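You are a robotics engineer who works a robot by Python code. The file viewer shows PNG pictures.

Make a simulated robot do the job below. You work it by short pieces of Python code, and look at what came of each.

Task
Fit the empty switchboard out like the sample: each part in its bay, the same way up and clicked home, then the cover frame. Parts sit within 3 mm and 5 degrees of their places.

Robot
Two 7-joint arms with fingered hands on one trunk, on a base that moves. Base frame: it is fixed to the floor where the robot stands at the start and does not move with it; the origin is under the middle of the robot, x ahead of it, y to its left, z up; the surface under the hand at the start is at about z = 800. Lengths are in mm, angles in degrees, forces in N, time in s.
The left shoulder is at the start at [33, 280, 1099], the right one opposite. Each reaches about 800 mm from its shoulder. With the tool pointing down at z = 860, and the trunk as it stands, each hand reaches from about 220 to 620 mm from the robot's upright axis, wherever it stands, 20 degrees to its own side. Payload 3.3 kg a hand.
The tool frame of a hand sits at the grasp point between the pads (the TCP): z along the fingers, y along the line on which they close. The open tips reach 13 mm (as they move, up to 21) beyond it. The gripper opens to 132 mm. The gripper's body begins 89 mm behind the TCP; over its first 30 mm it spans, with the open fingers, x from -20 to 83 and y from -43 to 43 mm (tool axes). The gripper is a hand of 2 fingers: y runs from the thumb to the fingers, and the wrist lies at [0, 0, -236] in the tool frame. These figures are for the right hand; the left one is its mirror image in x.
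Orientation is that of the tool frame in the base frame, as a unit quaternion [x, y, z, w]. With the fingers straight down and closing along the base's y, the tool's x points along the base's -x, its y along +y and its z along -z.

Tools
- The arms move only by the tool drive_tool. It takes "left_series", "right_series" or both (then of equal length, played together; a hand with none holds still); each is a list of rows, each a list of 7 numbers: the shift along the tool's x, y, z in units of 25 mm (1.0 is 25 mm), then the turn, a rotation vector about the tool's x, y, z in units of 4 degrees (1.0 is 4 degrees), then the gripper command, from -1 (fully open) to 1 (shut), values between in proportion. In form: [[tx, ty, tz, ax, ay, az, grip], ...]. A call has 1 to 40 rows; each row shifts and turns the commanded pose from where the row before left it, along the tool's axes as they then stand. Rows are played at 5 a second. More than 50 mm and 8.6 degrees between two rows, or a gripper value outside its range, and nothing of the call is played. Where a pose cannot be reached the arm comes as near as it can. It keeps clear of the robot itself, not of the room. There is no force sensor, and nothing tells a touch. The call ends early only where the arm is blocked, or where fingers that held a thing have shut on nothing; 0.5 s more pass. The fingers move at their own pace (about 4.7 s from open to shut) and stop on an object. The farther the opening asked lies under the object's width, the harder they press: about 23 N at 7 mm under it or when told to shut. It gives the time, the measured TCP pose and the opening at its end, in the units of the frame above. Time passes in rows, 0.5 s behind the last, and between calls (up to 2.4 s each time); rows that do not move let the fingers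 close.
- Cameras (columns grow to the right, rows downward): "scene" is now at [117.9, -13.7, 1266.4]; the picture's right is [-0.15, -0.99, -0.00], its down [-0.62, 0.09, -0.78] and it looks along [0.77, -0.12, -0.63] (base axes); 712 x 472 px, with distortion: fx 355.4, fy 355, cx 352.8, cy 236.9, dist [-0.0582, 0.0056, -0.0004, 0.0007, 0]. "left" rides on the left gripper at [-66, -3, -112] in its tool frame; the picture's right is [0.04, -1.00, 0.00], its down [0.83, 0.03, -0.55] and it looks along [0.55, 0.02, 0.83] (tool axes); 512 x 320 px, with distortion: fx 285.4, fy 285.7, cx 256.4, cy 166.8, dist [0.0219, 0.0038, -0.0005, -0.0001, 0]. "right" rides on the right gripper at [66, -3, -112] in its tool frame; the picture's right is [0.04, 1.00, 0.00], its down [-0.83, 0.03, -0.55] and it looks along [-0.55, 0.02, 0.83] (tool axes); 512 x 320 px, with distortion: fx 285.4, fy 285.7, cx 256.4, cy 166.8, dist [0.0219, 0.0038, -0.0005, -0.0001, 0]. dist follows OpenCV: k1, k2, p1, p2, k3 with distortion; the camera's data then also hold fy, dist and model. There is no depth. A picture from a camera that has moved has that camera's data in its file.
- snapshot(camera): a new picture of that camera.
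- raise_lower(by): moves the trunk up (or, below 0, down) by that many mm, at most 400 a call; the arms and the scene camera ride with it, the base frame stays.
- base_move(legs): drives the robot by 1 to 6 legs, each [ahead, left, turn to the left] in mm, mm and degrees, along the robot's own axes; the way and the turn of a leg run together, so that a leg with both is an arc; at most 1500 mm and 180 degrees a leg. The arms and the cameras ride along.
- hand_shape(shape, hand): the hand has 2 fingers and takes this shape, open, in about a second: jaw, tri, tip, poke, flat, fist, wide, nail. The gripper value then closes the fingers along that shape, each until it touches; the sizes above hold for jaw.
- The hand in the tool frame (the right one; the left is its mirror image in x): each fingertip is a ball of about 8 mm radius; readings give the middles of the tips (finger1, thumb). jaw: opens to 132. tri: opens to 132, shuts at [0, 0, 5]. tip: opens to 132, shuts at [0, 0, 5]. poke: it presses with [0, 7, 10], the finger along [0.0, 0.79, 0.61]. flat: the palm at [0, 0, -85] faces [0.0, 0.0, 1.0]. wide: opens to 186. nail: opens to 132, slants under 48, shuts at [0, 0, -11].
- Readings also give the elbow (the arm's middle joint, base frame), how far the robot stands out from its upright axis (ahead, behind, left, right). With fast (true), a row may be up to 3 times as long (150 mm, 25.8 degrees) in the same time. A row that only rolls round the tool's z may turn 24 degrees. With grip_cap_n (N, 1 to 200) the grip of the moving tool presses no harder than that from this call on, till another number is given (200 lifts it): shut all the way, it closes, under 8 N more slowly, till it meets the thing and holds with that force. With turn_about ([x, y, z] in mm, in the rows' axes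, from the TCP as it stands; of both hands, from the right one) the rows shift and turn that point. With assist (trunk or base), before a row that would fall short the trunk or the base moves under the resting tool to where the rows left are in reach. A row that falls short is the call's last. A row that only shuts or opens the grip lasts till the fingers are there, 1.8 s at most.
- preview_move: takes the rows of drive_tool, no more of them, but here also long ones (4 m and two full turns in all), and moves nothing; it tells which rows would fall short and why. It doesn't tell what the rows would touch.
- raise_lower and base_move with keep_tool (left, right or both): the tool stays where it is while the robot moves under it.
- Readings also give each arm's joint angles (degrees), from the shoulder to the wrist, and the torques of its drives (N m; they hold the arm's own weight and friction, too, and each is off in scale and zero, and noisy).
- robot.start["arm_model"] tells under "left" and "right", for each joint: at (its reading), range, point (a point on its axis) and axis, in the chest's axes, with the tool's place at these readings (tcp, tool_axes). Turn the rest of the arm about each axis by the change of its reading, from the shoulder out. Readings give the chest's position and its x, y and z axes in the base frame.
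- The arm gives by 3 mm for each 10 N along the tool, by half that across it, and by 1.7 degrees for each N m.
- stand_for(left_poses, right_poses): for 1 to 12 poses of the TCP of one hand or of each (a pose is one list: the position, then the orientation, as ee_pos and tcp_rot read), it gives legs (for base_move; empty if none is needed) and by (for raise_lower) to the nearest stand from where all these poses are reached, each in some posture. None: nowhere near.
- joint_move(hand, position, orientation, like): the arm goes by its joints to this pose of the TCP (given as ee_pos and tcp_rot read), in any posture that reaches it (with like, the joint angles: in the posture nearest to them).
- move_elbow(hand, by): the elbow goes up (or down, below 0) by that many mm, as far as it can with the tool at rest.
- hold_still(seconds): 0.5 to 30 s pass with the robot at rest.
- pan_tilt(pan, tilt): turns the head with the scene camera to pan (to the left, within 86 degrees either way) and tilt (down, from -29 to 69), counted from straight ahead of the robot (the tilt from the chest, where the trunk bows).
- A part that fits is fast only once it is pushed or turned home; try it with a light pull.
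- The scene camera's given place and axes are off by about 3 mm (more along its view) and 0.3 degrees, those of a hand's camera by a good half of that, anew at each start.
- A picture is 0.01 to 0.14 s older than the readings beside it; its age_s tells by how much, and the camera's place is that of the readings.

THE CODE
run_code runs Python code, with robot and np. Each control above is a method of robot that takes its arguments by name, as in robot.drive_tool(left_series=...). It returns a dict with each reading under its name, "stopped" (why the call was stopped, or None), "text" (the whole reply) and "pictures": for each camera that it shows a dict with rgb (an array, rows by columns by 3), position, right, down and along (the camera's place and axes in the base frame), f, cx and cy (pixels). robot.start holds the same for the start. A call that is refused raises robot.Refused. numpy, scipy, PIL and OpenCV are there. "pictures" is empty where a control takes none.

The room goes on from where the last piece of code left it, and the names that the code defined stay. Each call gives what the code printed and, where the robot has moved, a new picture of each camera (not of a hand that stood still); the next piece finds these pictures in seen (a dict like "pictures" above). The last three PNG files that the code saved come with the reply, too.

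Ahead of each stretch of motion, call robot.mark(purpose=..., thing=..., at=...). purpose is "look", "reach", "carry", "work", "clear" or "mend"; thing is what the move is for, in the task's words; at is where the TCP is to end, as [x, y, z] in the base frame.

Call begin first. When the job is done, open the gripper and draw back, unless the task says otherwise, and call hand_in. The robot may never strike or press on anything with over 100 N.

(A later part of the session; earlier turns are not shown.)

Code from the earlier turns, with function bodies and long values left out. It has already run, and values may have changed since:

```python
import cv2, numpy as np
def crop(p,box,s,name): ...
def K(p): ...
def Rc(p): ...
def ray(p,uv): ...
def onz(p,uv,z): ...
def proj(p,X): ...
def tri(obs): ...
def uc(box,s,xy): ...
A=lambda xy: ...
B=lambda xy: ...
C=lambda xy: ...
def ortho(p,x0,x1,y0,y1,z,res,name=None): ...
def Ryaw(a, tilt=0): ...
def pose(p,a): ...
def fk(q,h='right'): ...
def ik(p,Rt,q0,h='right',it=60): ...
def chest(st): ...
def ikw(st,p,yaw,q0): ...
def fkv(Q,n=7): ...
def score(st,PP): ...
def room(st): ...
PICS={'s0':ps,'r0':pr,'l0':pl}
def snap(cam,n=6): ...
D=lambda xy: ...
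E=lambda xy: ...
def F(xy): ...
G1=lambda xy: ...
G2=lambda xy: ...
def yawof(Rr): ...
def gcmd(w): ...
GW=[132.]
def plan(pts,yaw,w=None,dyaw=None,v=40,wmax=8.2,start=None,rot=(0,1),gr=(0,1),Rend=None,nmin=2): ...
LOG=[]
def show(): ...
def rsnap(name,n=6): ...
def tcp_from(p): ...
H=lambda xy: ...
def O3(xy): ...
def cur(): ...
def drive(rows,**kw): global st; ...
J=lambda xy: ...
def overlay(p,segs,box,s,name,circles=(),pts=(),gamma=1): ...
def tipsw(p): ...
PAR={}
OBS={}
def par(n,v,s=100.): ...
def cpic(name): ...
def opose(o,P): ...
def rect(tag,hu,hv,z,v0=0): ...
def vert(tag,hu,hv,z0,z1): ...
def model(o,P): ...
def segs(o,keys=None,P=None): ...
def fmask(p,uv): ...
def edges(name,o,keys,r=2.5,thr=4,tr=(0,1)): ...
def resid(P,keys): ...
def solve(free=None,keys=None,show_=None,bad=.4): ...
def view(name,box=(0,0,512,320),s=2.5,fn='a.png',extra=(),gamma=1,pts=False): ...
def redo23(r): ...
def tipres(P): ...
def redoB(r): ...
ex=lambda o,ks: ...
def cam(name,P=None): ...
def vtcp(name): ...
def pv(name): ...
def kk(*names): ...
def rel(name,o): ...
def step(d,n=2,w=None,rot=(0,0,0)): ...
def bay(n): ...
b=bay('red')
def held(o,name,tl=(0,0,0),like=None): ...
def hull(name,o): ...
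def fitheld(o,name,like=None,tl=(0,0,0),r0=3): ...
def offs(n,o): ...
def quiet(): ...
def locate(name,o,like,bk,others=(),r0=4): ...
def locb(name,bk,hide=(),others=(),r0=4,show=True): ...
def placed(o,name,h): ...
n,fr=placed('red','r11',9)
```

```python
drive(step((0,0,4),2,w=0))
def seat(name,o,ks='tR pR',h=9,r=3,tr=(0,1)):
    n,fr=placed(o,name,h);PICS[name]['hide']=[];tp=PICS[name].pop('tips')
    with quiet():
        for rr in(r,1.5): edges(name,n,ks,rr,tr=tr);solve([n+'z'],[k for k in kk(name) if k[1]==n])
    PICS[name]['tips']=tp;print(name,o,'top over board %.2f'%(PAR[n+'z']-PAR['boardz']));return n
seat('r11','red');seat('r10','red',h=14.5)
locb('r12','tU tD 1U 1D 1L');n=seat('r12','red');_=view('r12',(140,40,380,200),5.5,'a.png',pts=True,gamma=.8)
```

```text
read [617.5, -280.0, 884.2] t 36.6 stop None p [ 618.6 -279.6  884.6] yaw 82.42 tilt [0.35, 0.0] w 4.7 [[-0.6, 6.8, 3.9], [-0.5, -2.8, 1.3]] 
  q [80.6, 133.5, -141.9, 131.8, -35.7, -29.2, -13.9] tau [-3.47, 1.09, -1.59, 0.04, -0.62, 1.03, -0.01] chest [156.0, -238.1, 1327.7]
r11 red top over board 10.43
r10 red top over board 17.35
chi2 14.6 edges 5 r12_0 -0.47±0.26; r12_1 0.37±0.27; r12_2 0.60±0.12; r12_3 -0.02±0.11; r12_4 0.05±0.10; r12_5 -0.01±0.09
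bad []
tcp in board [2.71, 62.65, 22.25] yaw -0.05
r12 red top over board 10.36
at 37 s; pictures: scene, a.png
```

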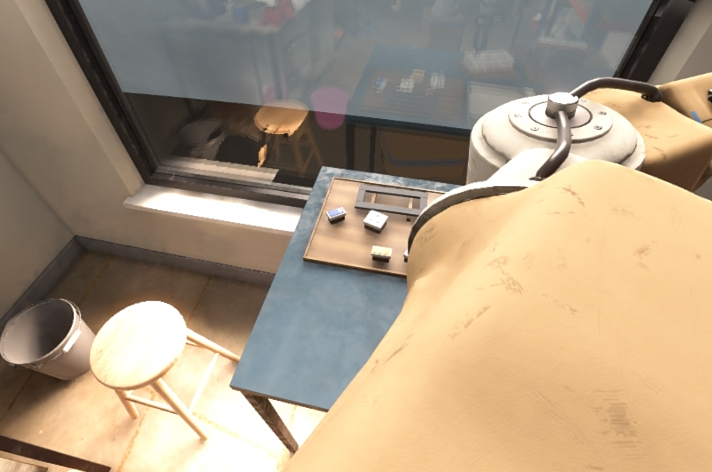

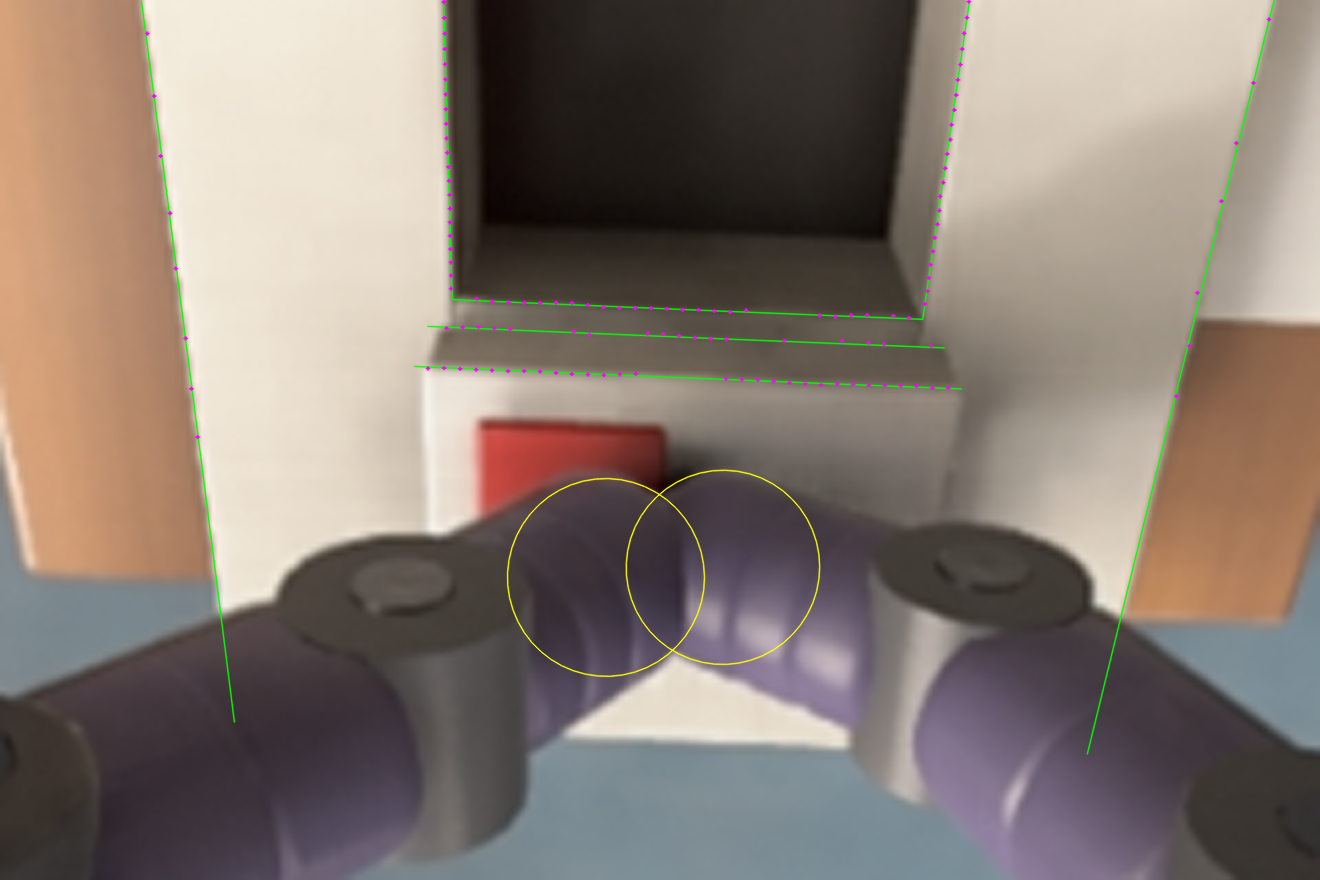

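```python
def wrench(a,b_):
    q=b_['right_joint angles'];t,Rm,pts,axs=fk(q);Jv=np.cross(axs,t-pts)/1000
    dt=np.array(b_['right_joint torques'])-np.array(a['right_joint torques']);w=1/np.array([.6,.6,.4,.5,.08,.1,.05])
    return np.array(b_['chest axes']).T@np.linalg.lstsq(Jv*w[:,None],dt*w,rcond=None)[0]
print(wrench(LOG[-3],LOG[-2]),wrench(LOG[-3],LOG[-1]))
drive(step((0,0,-15),3,w=0)+step((0,0,0),1,w=51))
locb('r13','tU tD 1U 1D 1L');n=seat('r13','red')
with quiet(): edges('r13',n,'tU tD tL',2,thr=1.5);edges('r13','board','tL',2)
solve([n+a for a in 'xyza']+pv('r13'),kk('r13'),lambda n:0);offs(n,'red')
_=view('r13',(140,40,380,200),5.5,'a.png',pts=True,gamma=1)
```

```text
[ -4.9   0.1 -18.8] [ -4.4  -0.4 -27.5]
read [615.8, -280.0, 890.3] t 38.3 stop None p [ 615.9 -279.9  890.8] yaw 82.40 tilt [-0.14, 0.02] w 50.5 [[-0.2, 33.6, 4.8], [0.1, -33.9, 5.0]] 
  q [78.9, 133.8, -140.2, 133.4, -36.3, -28.8, -12.9] tau [-4.2, 2.0, 2.08, 1.91, 0.01, -0.04, -0.06] chest [157.9, -236.9, 1326.2]
chi2 11.8 edges 5 r13_0 0.00±0.27; r13_1 -0.27±0.28; r13_2 0.16±0.12; r13_3 0.02±0.11; r13_4 0.00±0.10; r13_5 -0.04±0.09
bad []
tcp in board [0.7, 61.33, 27.96] yaw -0.06
r13 red top over board 10.38
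chi2 34.1 edges 11 
bad []
red@r13 bottom off (u,v,w) [-0.41, 0.59, -18.78] top off [-0.41, 0.59, 8.68] yaw,pitch,roll [-0.2, 0.0, 0.0]
at 38 s; pictures: scene, right, a.png
```

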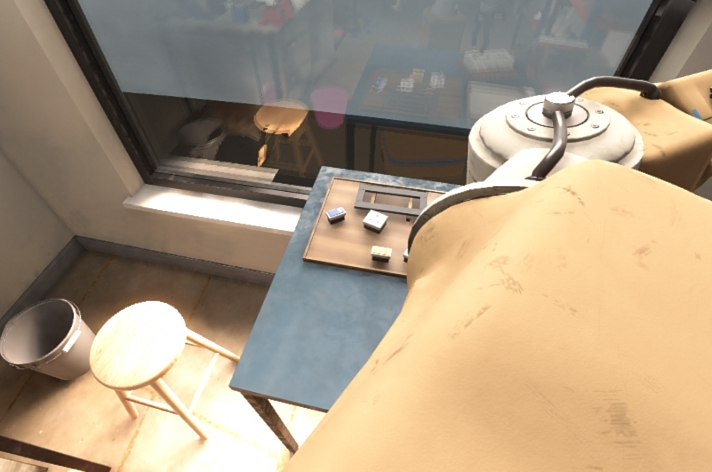

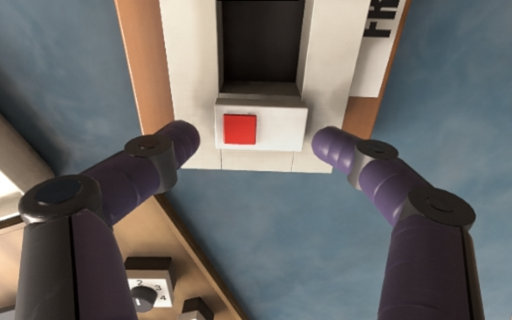

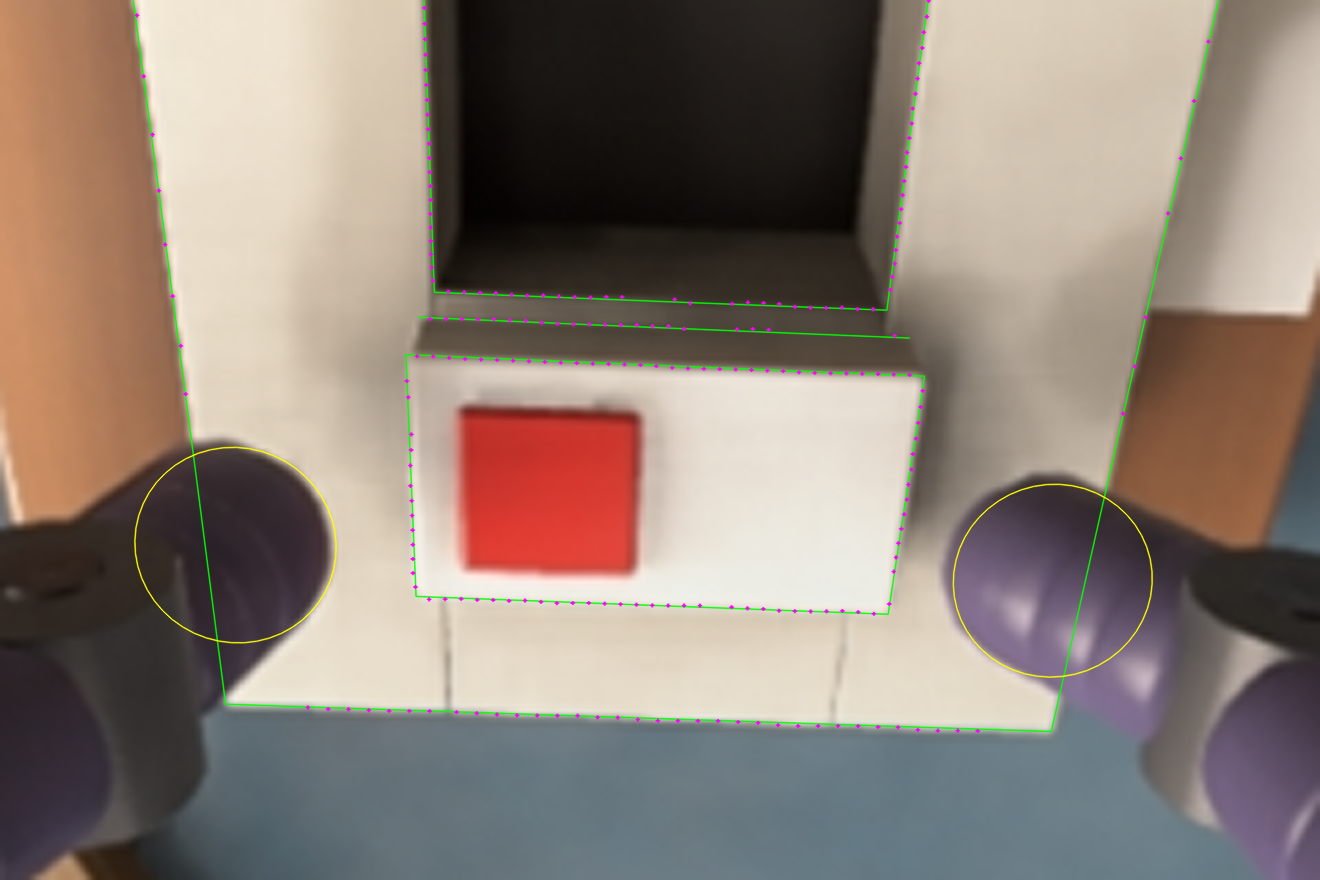

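```python
drive(step((-.6,.9,15.6),3)+step((0,0,0),2,w=37),grip_cap_n=4);a0=LOG[-1]
drive(step((0,0,-4),2))
print(wrench(a0,LOG[-1]),wrench(LOG[-3],LOG[-1]))
locb('r14','tU tD 1U 1D 1L tL');n=seat('r14','red')
_=view('r14',(140,40,380,200),5.5,'a.png',pts=True,gamma=1)
```

```text
read [613.7, -279.9, 875.5] t 40.1 stop None p [ 614.7 -279.6  876.2] yaw 82.51 tilt [-0.2, 0.22] w 44.1 [[0.3, 29.8, 5.1], [0.6, -29.4, 4.3]] 
  q [82.2, 132.6, -144.4, 130.6, -34.6, -29.3, -14.4] tau [-4.66, 1.31, 2.06, 0.52, 0.16, -0.27, 0.0] chest [156.2, -237.7, 1326.8]
read [615.2, -278.3, 878.4] t 41.0 stop None p [ 614.9 -278.6  877.2] yaw 82.50 tilt [-0.08, 0.12] w 42.7 [[0.3, 29.8, 5.1], [0.6, -29.4, 4.3]] 
  q [81.8, 132.6, -144.0, 131.2, -34.8, -29.6, -14.0] tau [-4.53, 2.61, 2.77, 2.32, 0.07, -0.25, 0.04] chest [158.0, -238.6, 1327.8]
[-0.3 -0.2 12.8] [ 0.9 -0.1  6.6]
chi2 16.4 edges 6 r14_0 0.64±0.23; r14_1 -0.20±0.22; r14_2 0.75±0.11; r14_3 0.10±0.09; r14_4 0.01±0.09; r14_5 0.01±0.08
bad []
tcp in board [0.11, 62.48, 14.84] yaw -0.01
r14 red top over board 10.33
at 41 s; pictures: scene, right, a.png
```

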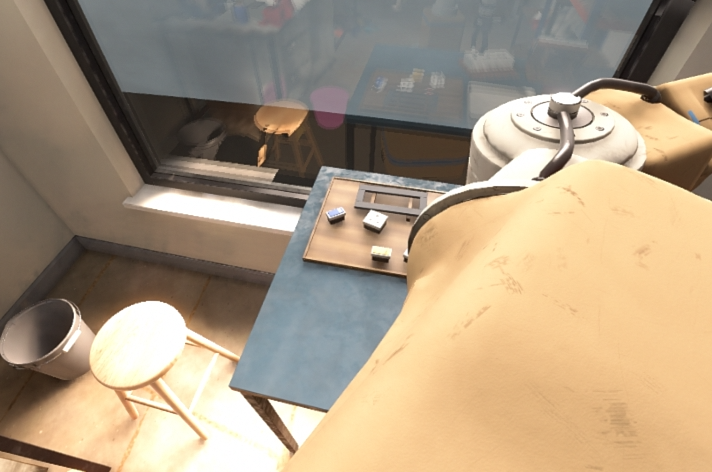

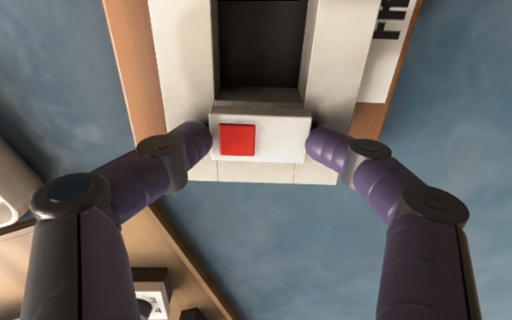

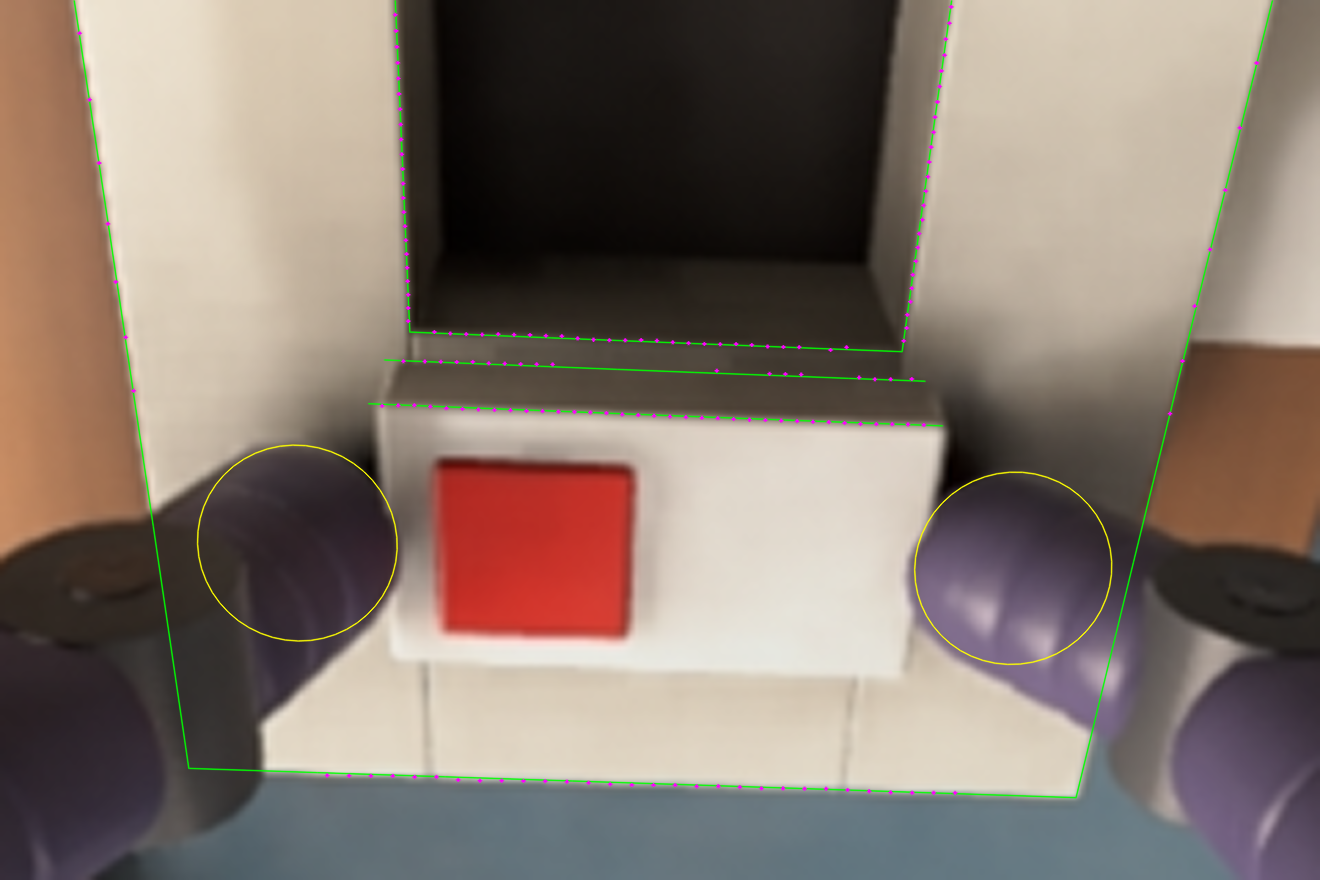

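```python
def purge():
    for k in list(OBS):
        if '@' in k[1] and k[0] not in KEEP: OBS.pop(k)
KEEP={'r5','r6','r7'};purge()
tg=np.array([PAR['sockx'],PAR['socky'],858.]);c,Rt=vtcp('r14');c=c+[0,0,1.5]
robot.mark(purpose='reach',thing='socket part',at=[float(tg[0]),float(tg[1]),837])
r0_=step((0,0,0),1,w=51.5);GW[0]=51.5
rows=r0_+plan([c+[0,0,45],tg+[0,0,65],tg],PAR['socka']+90,start=(c,Rt),v=40)
print(len(rows),robot.preview_move(right_series=rows)['text'])
drive(rows,grip_cap_n=200)
def loct(name,sets,r0=4.5):
    if name not in PICS: rsnap(name)
    cam(name)
    with quiet():
        for r in(r0,2.5,1.5):
            for oo,ks in sets: edges(name,oo,ks,r)
            solve(pv(name),kk(name))
    solve(pv(name),kk(name),lambda n:1);rel(name,sets[0][0])
loct('r15',[('sock','tU tD tL tR')]);_=view('r15',pts=True,extra=ex('frame','tD tL iL iD iU')+ex('blue','tU tD tL tR'))
```

```text
15 every row is in reach
right fingertips at the last pose, as now bent (base frame): [[763.0, 27.0, 853.0], [822.0, 24.0, 854.0]]
read [793.2, 26.8, 858.5] t 45.1 stop None p [794.   26.7 857.9] yaw 87.28 tilt [-0.27, -0.18] w 51.3 [[-0.4, 34.0, 4.9], [-0.3, -34.6, 3.8]] 
  q [68.8, 71.6, -107.7, 60.5, -52.6, 11.8, -4.7] tau [4.96, 6.23, 2.97, -1.79, 0.1, 0.06, -0.07] chest [158.5, -236.0, 1326.9]
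chi2 9.8 edges 4 r15_0 0.45±0.29; r15_1 -0.92±0.23; r15_2 0.32±0.23; r15_3 0.02±0.11; r15_4 0.04±0.11; r15_5 -0.12±0.09
bad []
tcp [794.4  25.7 858.2] yaw 87.39 sock in tool [-0.18, 0.4, 20.73]
at 45 s; pictures: scene, right, a.png
```

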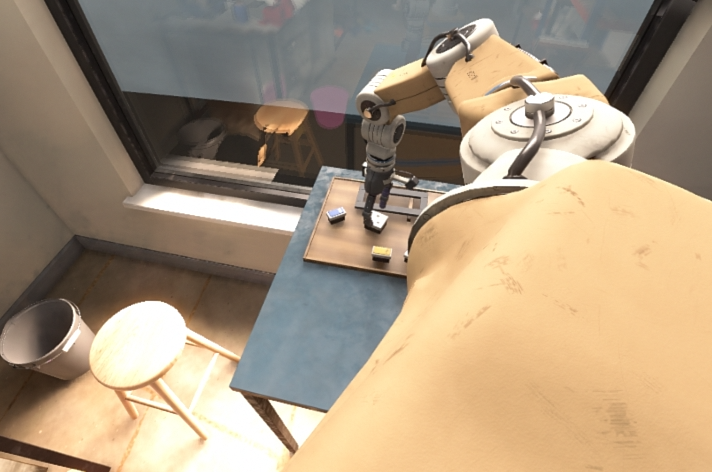

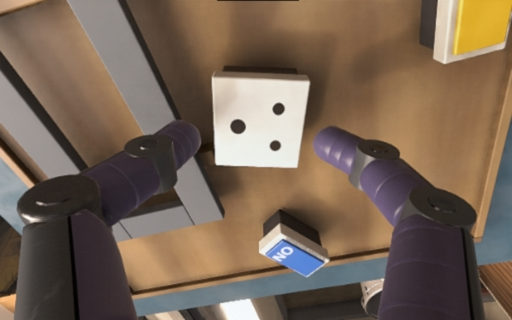

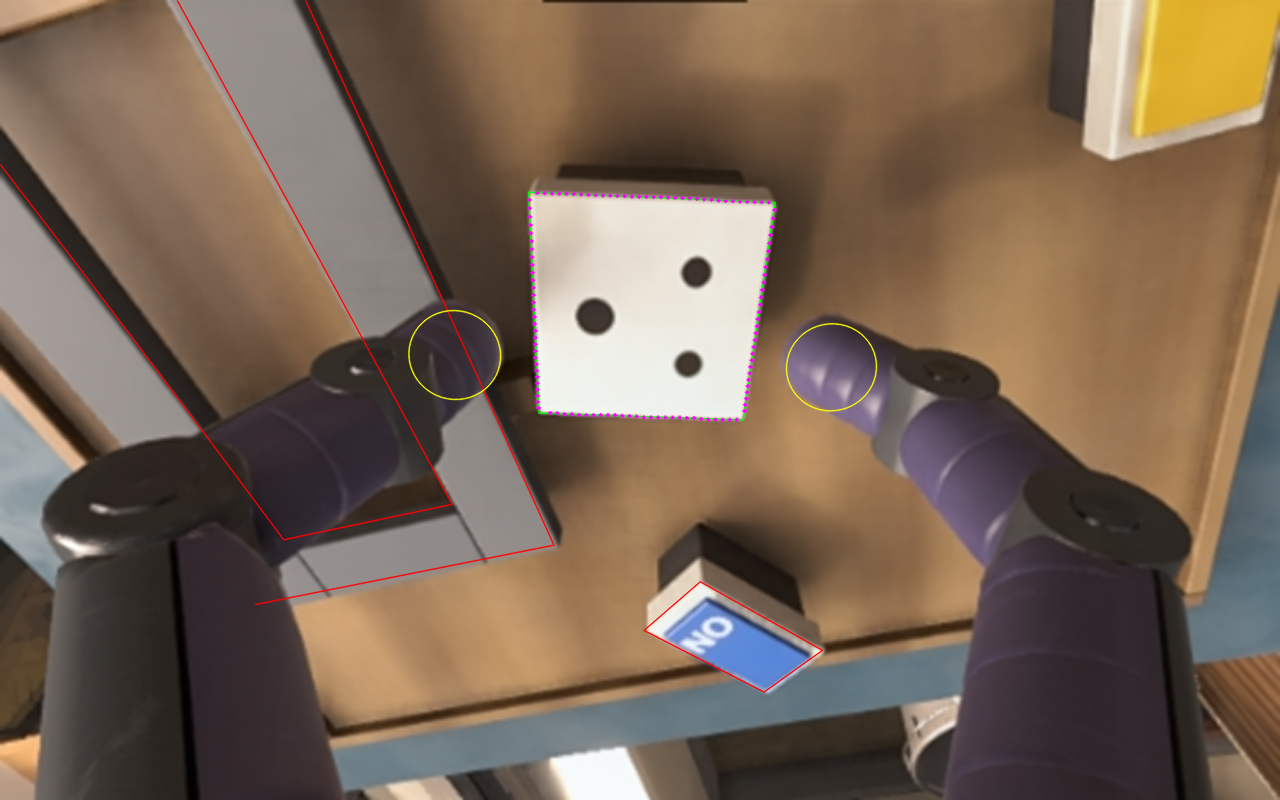

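```python
for a in 'xyza': par('frame@b'+a,PAR['frame'+a],5)
with quiet():
    for r in(3,1.5):
        edges('r15','frame@b','tD tL iD iU',r);solve(['frame@b'+a for a in 'xyza'],kk('r15'))
edges('r15','frame@b','pD jU',2);edges('r15','blue','tU tD tL tR',1.2);edges('r15','sock','pR bR',1.5);edges('r15','blue','bR bD',1.5);edges('r15','blue','vUR vDL',1.5)
KEEP.add('r15')
solve(show_=lambda n:'_' not in n and 'red' not in n);rel('r15','sock')
t,Rt=vtcp('r15');d=Rt.inv().apply(opose('sock',PAR)[0]-t)-[-.2,.7,.8];print(d)
drive(step(d,3)+step((0,0,0),1)+step((0,0,0),2,w=35))
p=rsnap('r16');crop(p,(130,50,400,210),5,'a.png')
```

```text
chi2 426.8 edges 230 mr0 -0.25±0.40; mr1 1.64±0.60; mr2 3.49±1.00; mr3 -0.11±0.07; mr4 0.07±0.07; mr5 -0.02±0.09; biasr 0.12±0.02; fr 0.00±0.00; ms0 -0.23±1.53; ms1 -1.62±1.62; ms2 -1.17±2.01; ms3 0.30±0.13; ms4 0.09±0.12; ms5 0.04±0.12; biass 0.19±0.03; fs 0.00±0.00; W1 23.79±0.08; W2 47.80±0.13; H 44.71±0.12; T 9.18±0.08; D 18.46±0.12; inx 2.85±0.05; iny 1.91±0.06; ztop 837.33±1.11; sockx 793.86±0.47; socky 26.17±0.46; socka -2.73±0.15; regx 741.64±0.37; regy -100.91±0.38; rega -96.42±0.15; bluex 769.29±0.59; bluey 124.97±0.65; bluea 142.34±0.22; framex 883.95±0.79; framey 18.10±0.54; framea 14.64±0.13; boardx 607.35±0.44; boardy -341.08±0.43; boarda -7.52±0.10; framez 828.82±1.28; FL 186.07±0.69; FH 87.93±0.47; fl 146.00±5.00; fh 47.36±0.26; FT 7.91±0.11; boardz 862.65±1.10; BL 185.84±0.44; BH 87.44±0.23; bh 40.91±0.11; pitch 24.57±0.06; wall 3.24±0.06; frame@bx 884.52±0.68; frame@by 19.84±0.78; frame@bz 828.81±1.31; frame@ba 15.61±0.14
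bad [(('r2', 'frame', 'tL'), -0.18, 0.55), (('r15', 'blue', 'tU'), 0.57, 0.45), (('r15', 'blue', 'bR'), 0.43, 0.11), (('r15', 'blue', 'bD'), 0.56, 0.07), (('r15', 'blue', 'vUR'), -0.44, 0.53)]
tcp [794.2  26.2 857.8] yaw 87.28 sock in tool [0.11, 0.28, 20.51]
[ 0.3 -0.4 19.7]
read [795.6, 24.9, 838.1] t 48.3 stop None p [795.5  24.7 838.2] yaw 87.26 tilt [-0.24, -0.23] w 39.9 [[-0.1, 28.1, 5.2], [0.1, -27.7, 4.0]] 
  q [65.0, 69.1, -107.9, 56.8, -49.0, 13.5, -4.4] tau [5.56, 7.94, 2.92, -1.82, 0.01, -0.04, -0.03] chest [158.7, -236.0, 1326.8]
at 48 s; pictures: scene, right, a.png
```

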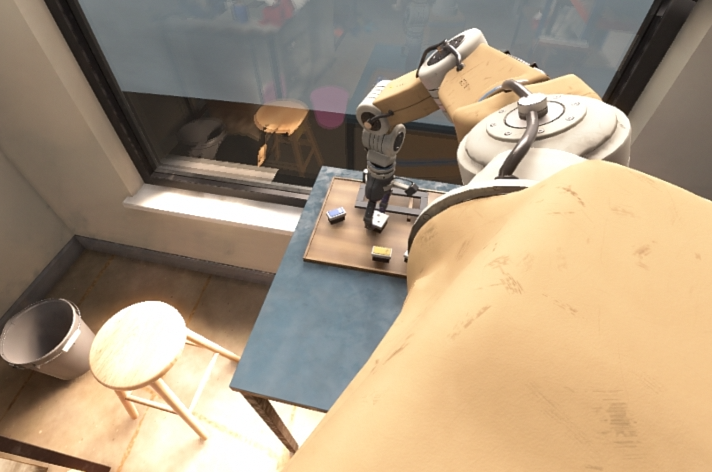

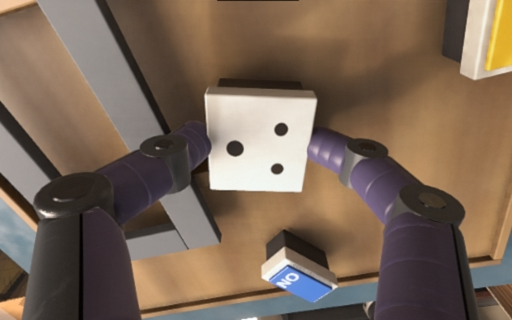

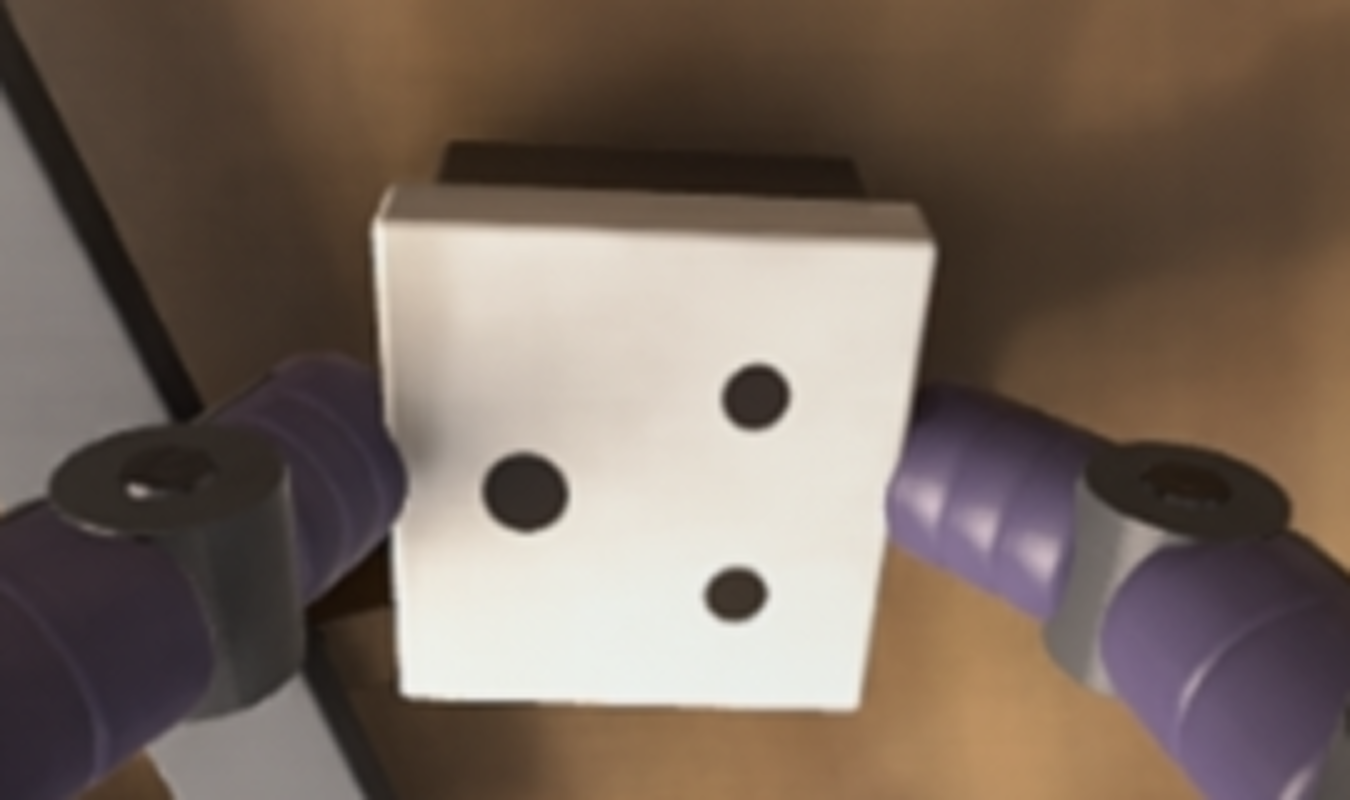

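```python
with quiet(): n16,_=fitheld('sock','r16',tl=(-.3,.7,.8))
rel('r16',n16)
def tcp_for(o,name,h):
    t,Rt=vtcp(name);c,Ro=opose(o+'@'+name,PAR);bt=Rt.inv().apply(c+Ro@[0,0,-PAR['T']-PAR['D']]-t)
    yaw=PAR['boarda']+(yawof(Rt)-PAR[o+'@'+name+'a']+180)%360-180
    return bay(o)+[0,0,h]-Ryaw(yaw).apply(bt),yaw
tg,yw=tcp_for('sock','r16',14);print(tg,yw);c=cur()[0];b=bay('sock')
rows=plan([c+[0,0,85],tg+[15,15,36],tg],yw,rot=(.2,.9),v=36)
pv_=robot.preview_move(right_series=rows+step((0,0,35),2))['text'];print(len(rows),pv_)
assert pv_.startswith('every')
robot.mark(purpose='carry',thing='socket part',at=[float(b[0]),float(b[1]),877])
drive(rows)
d,e=locate('r17','sock','r16','tU tD 2U 2D 2L 1R',r0=4)
_=view('r17',(130,0,390,200),5,pts=True,gamma=.7)
```

```text
tcp [795.5  24.7 838.2] yaw 87.26 sock@r16 in tool [-0.76, 0.12, 0.23]
[ 610.5 -317.2  904.5] 82.66412885711838
17 every row is in reach
right fingertips at the last pose, as now bent (base frame): [[581.0, -314.0, 863.0], [636.0, -320.0, 865.0]]
read [608.8, -318.3, 903.1] t 52.7 stop None p [ 608.3 -317.3  904.7] yaw 82.89 tilt [0.06, 0.08] w 39.7 [[-0.1, 28.1, 5.2], [0.1, -27.7, 4.0]] 
  q [69.5, 138.0, -143.5, 134.5, -24.0, -26.2, -23.3] tau [-5.36, 3.35, 1.7, 1.41, -0.07, 0.01, 0.05] chest [157.7, -238.0, 1327.1]
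chi2 123.5 edges 14 
bad [(('r17', 'sock@r17', 'tL'), -1.43, 0.15), (('r17', 'sock@r17', 'pR'), -0.39, 0.12), (('r17', 'sock@r17', 'tD'), 0.64, 0.23)]
tcp [ 608.5 -318.4  903.4] yaw 82.87 sock@r17 in tool [-0.74, 0.07, -0.16]
sock@r17 bottom off (u,v,w) [-1.55, -1.46, 13.3] top off [-1.95, -1.16, 40.93] yaw,pitch,roll [0.27, -0.83, -0.62]
at 53 s; pictures: scene, right, a.png
```

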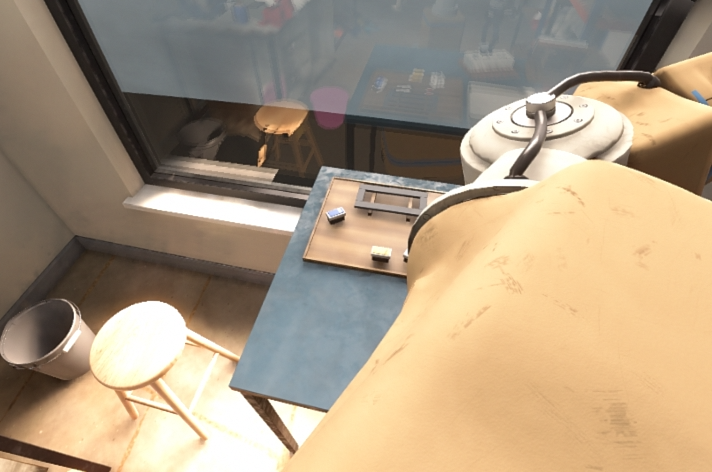

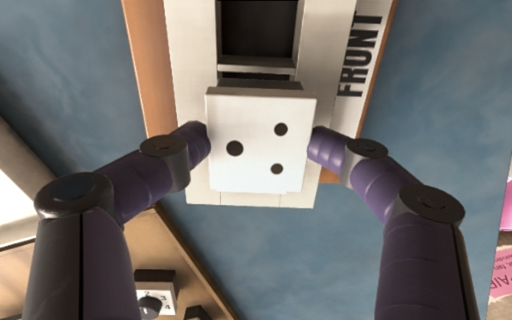

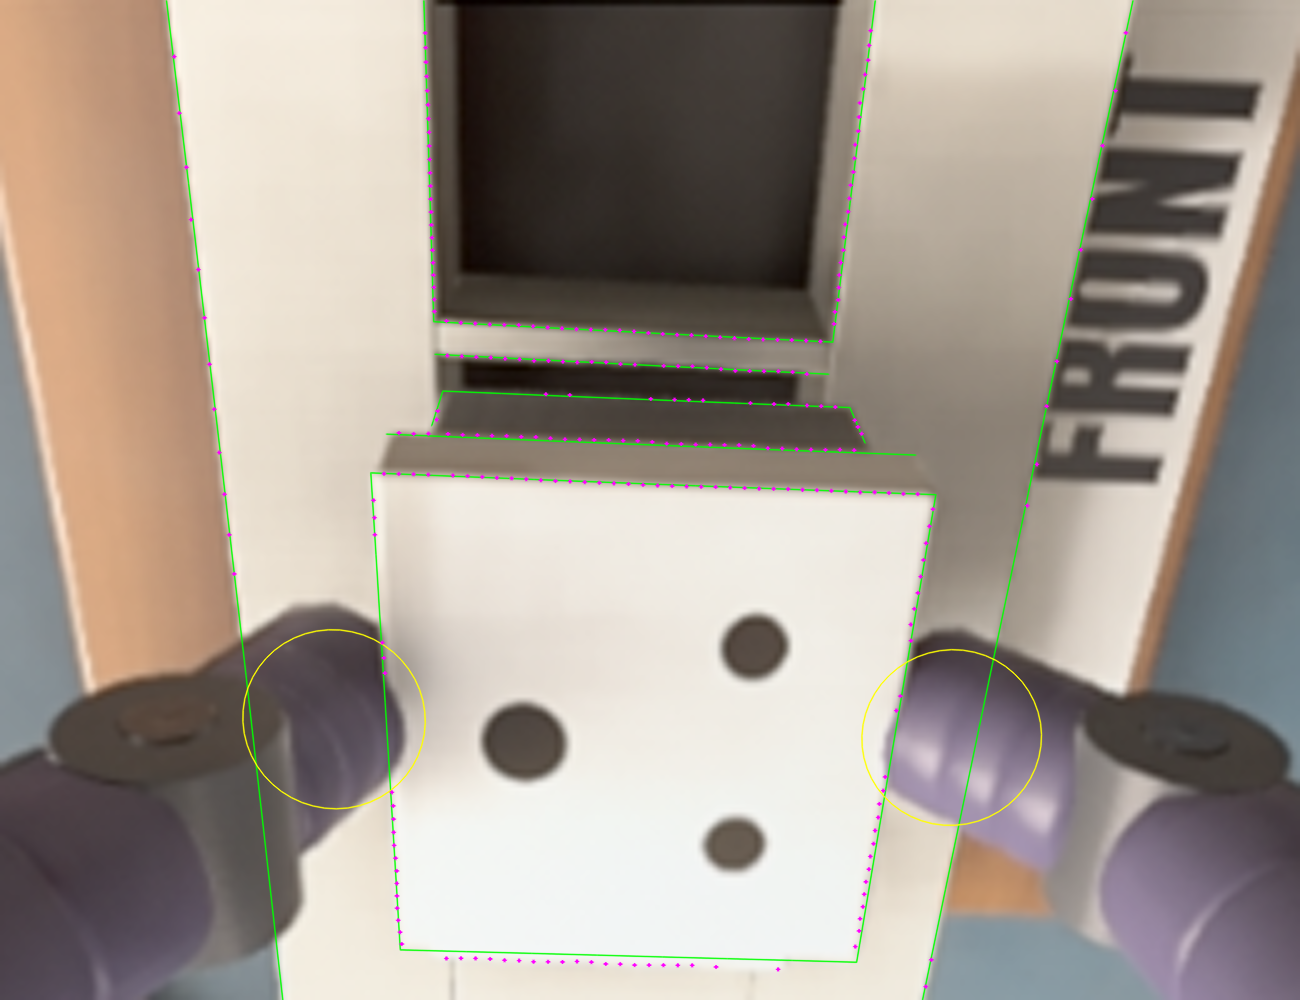

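```python
def locate2(name,o,like,bk,r0=4,others=()):
    if name not in PICS: rsnap(name)
    for k in kk(name): OBS.pop(k)
    with quiet():
        for r in(r0,2,1.3):
            n,fr=held(o,name,like=like);PICS[name]['hide']=[hull(name,n)];edges(name,'board',bk,r)
            for oo,ks in others: edges(name,oo,ks,r)
            solve(pv(name),kk(name))
    solve(pv(name),kk(name),lambda n:1);n,fr=held(o,name,like=like)
    view(name,(130,0,390,220),5,pts=True,gamma=.7,extra=ex(n,'tU tD tL tR pR bR vUR vDR'))
    return offs(n,o)
d,e=locate2('r17','sock','r16','tU tD 2U 2D 2L 1R tL')
drive(step((d[1]+.3,d[0],d[2]-2.8),3,rot=(0,0,e[0])))
d,e=locate2('r18','sock','r16','tU tD 2U 2D 2L 1R tL',3)
```

```text
chi2 19.3 edges 7 r17_0 0.03±0.28; r17_1 -1.19±0.19; r17_2 -1.19±0.15; r17_3 -0.03±0.07; r17_4 -0.06±0.09; r17_5 0.02±0.07
bad []
sock@r17 bottom off (u,v,w) [-1.81, -1.47, 13.04] top off [-1.99, -1.22, 40.68] yaw,pitch,roll [0.18, -0.37, -0.52]
read [611.2, -317.2, 892.5] t 53.6 stop None p [ 611.7 -316.4  893.4] yaw 82.83 tilt [0.1, 0.2] w 39.7 [[-0.1, 28.1, 5.2], [0.1, -27.7, 4.0]] 
  q [72.0, 136.6, -145.5, 132.3, -23.6, -26.4, -23.4] tau [-4.98, 3.24, 1.32, 1.52, 0.03, -0.1, 0.01] chest [157.9, -238.0, 1327.1]
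chi2 16.5 edges 7 r18_0 -0.16±0.25; r18_1 -0.41±0.16; r18_2 -0.95±0.13; r18_3 -0.13±0.07; r18_4 -0.04±0.09; r18_5 -0.00±0.07
bad []
sock@r18 bottom off (u,v,w) [1.14, 0.83, 2.04] top off [0.95, 1.09, 29.68] yaw,pitch,roll [0.14, -0.4, -0.55]
at 54 s; pictures: scene, right, a.png
```

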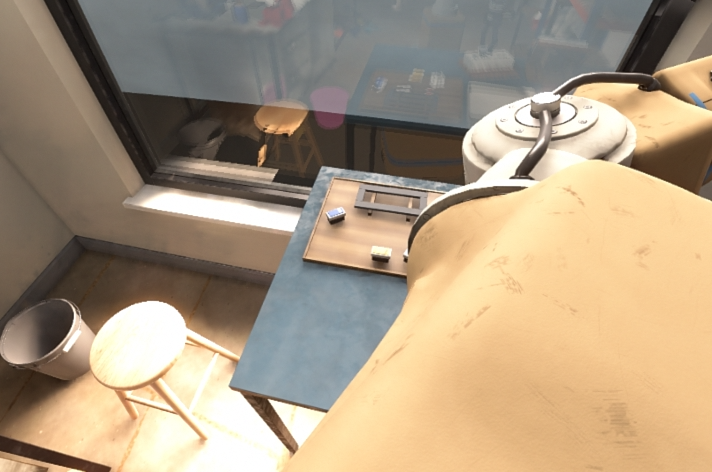

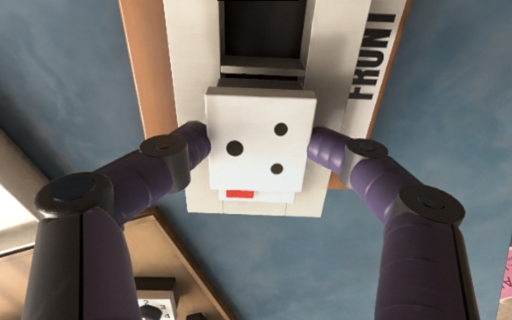

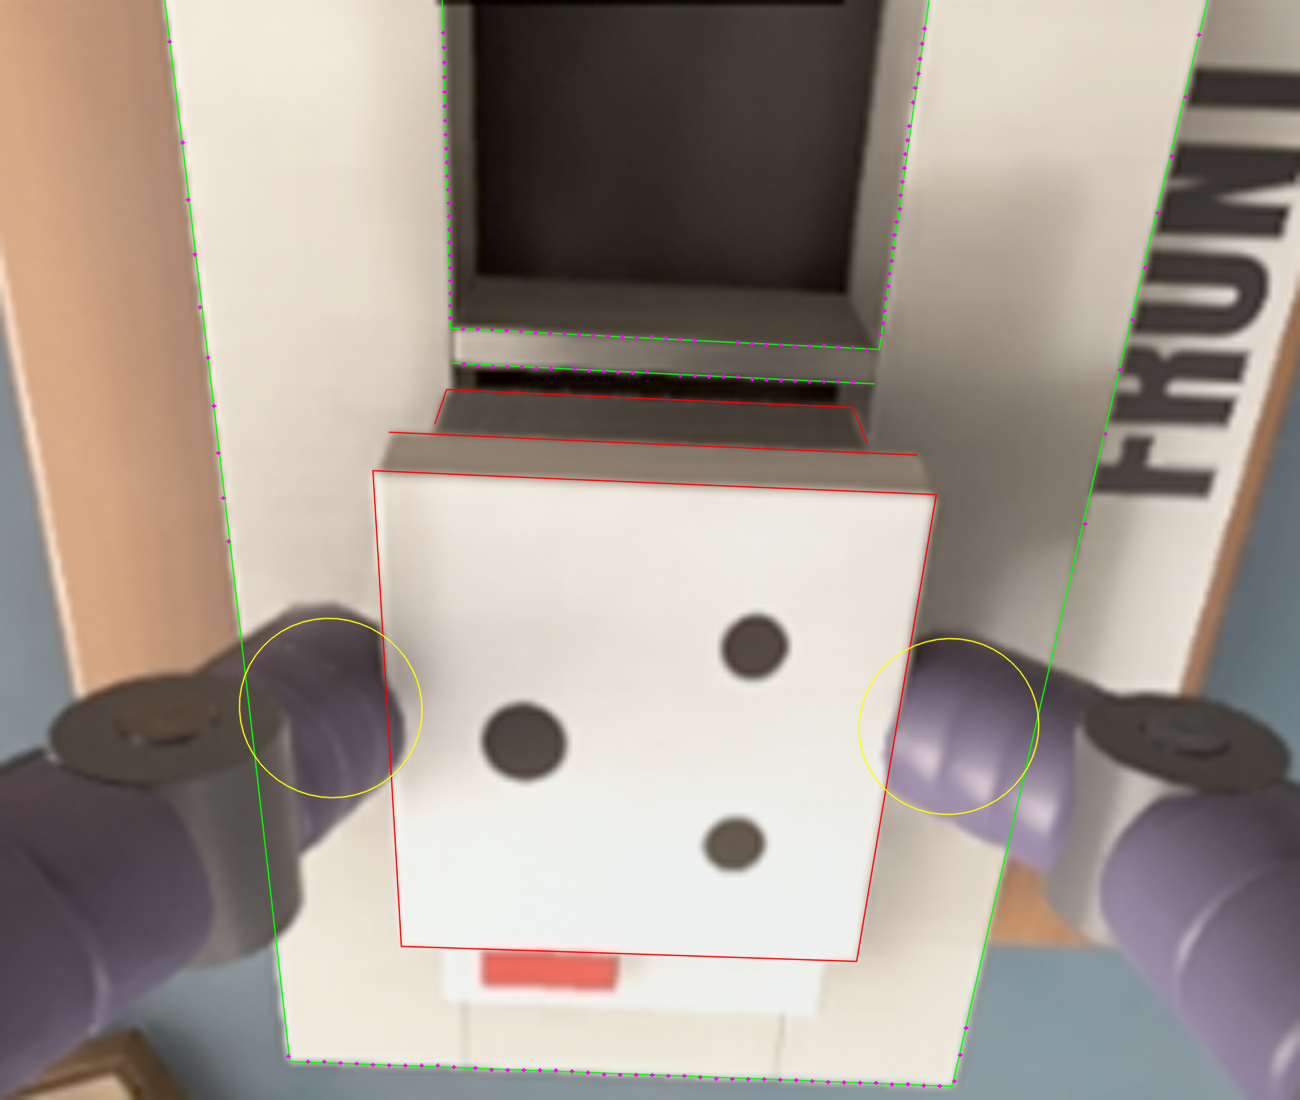

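```python
drive(step((1.0,.9,.3),1)+step((0,0,.7),1)+step((0,0,3.8),2))
d,e=locate2('r19','sock','r16','tU tD 2U 2D 2L tL',3)
```

```text
read [610.9, -318.2, 889.4] t 54.8 stop None p [ 610.5 -317.6  889.1] yaw 82.88 tilt [0.06, 0.12] w 39.7 [[-0.1, 28.1, 5.2], [0.1, -27.7, 4.0]] 
  q [72.9, 136.6, -146.6, 131.6, -23.2, -26.5, -24.0] tau [-4.89, 3.4, 1.7, 1.44, 0.08, -0.21, -0.02] chest [157.6, -238.0, 1327.1]
chi2 14.1 edges 6 r19_0 0.63±0.24; r19_1 -0.65±0.17; r19_2 -0.34±0.12; r19_3 -0.08±0.06; r19_4 -0.12±0.09; r19_5 0.01±0.07
bad []
sock@r19 bottom off (u,v,w) [1.11, -0.74, -1.7] top off [0.9, -0.49, 25.94] yaw,pitch,roll [0.14, -0.43, -0.51]
at 55 s; pictures: scene, right, a.png
```

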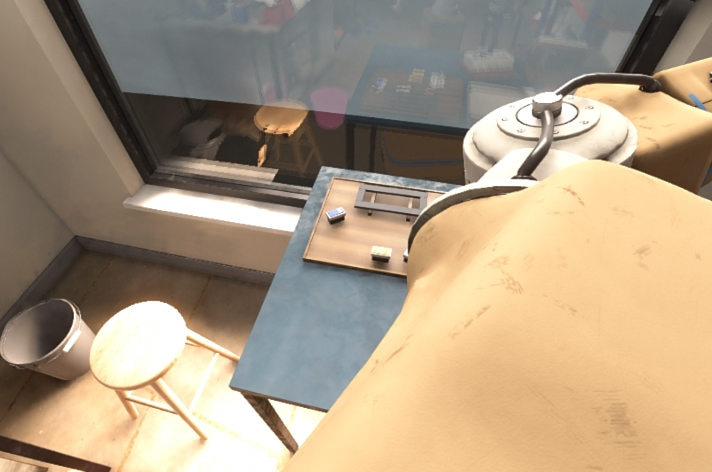

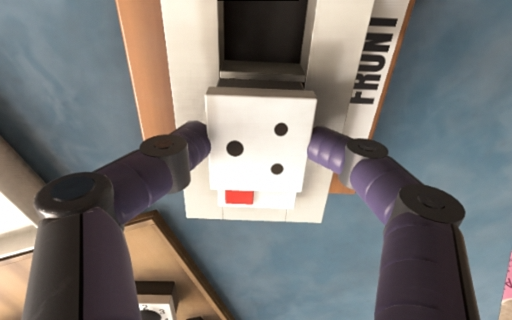

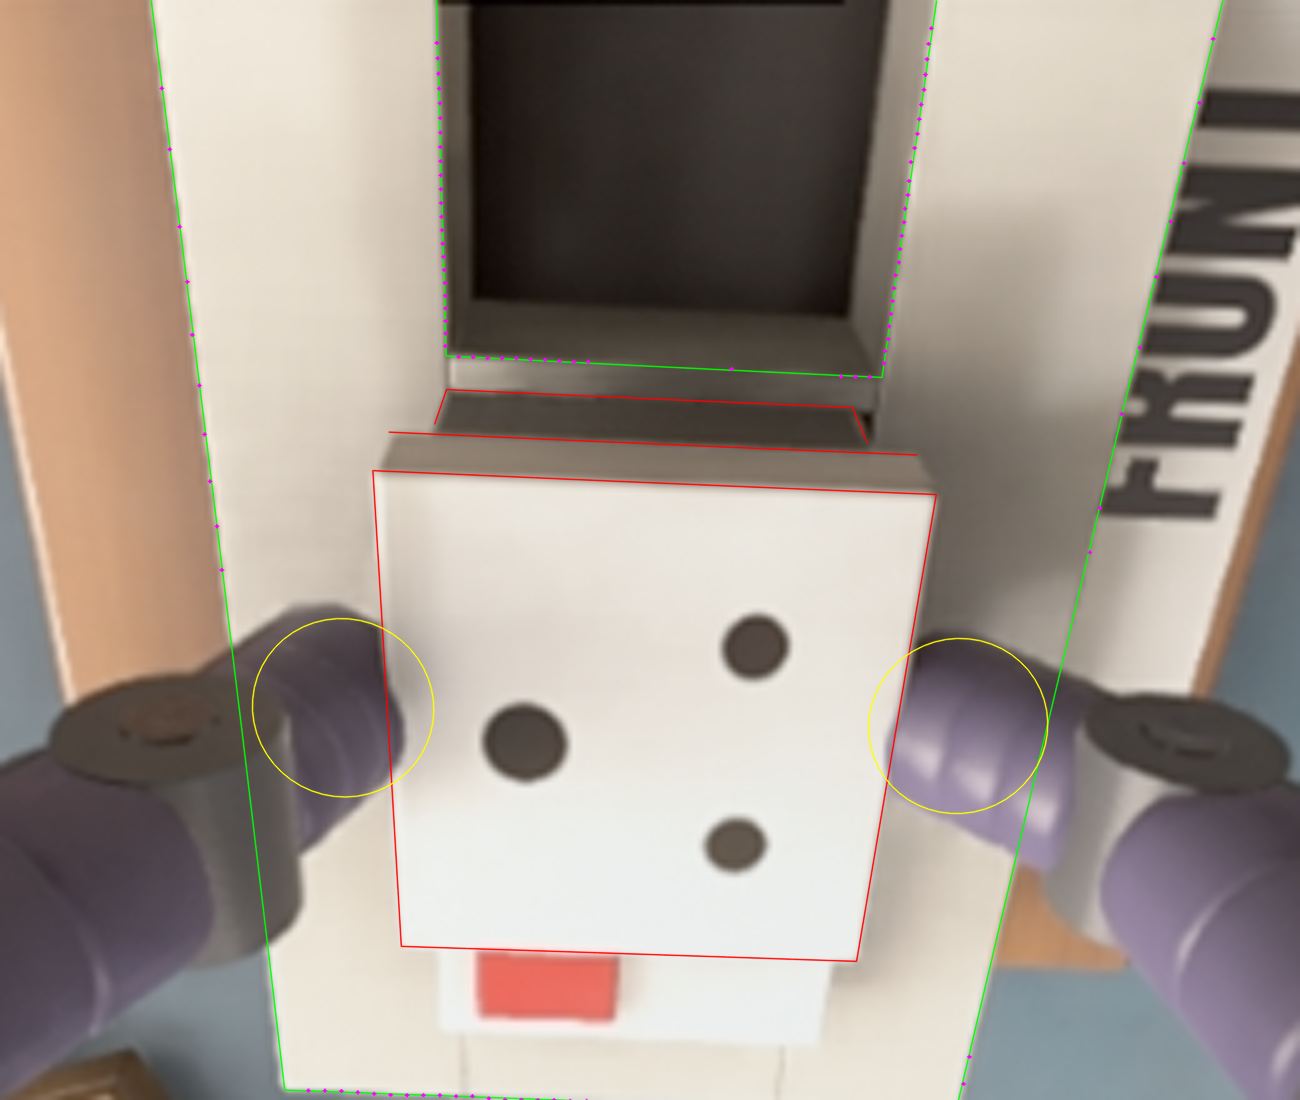

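```python
a0=LOG[-2]
drive(step((-.4,.6,3),1)+step((0,0,9),3));print(wrench(a0,LOG[-1]))
d,e=locate2('r20','sock','r16','tU tD 2U 2D 2L tL',3)
```

```text
read [608.4, -317.1, 877.8] t 56.1 stop None p [ 608.7 -316.6  877.1] yaw 82.92 tilt [0.1, 0.19] w 39.7 [[-0.1, 28.1, 5.2], [0.1, -27.7, 4.0]] 
  q [80.2, 141.4, -146.3, 129.9, -30.8, -27.7, -25.9] tau [-5.5, 1.45, 1.87, 1.8, -0.03, 0.03, 0.09] chest [157.9, -237.3, 1326.2]
[-0.4  0.2  3.5]
chi2 4.0 edges 3 r20_0 0.19±0.25; r20_1 -0.52±0.21; r20_2 0.46±0.36; r20_3 -0.01±0.11; r20_4 -0.02±0.11; r20_5 -0.01±0.10
bad []
sock@r20 bottom off (u,v,w) [-1.47, -0.17, -12.97] top off [-1.66, 0.14, 14.67] yaw,pitch,roll [0.26, -0.4, -0.65]
at 56 s; pictures: scene, right, a.png
```

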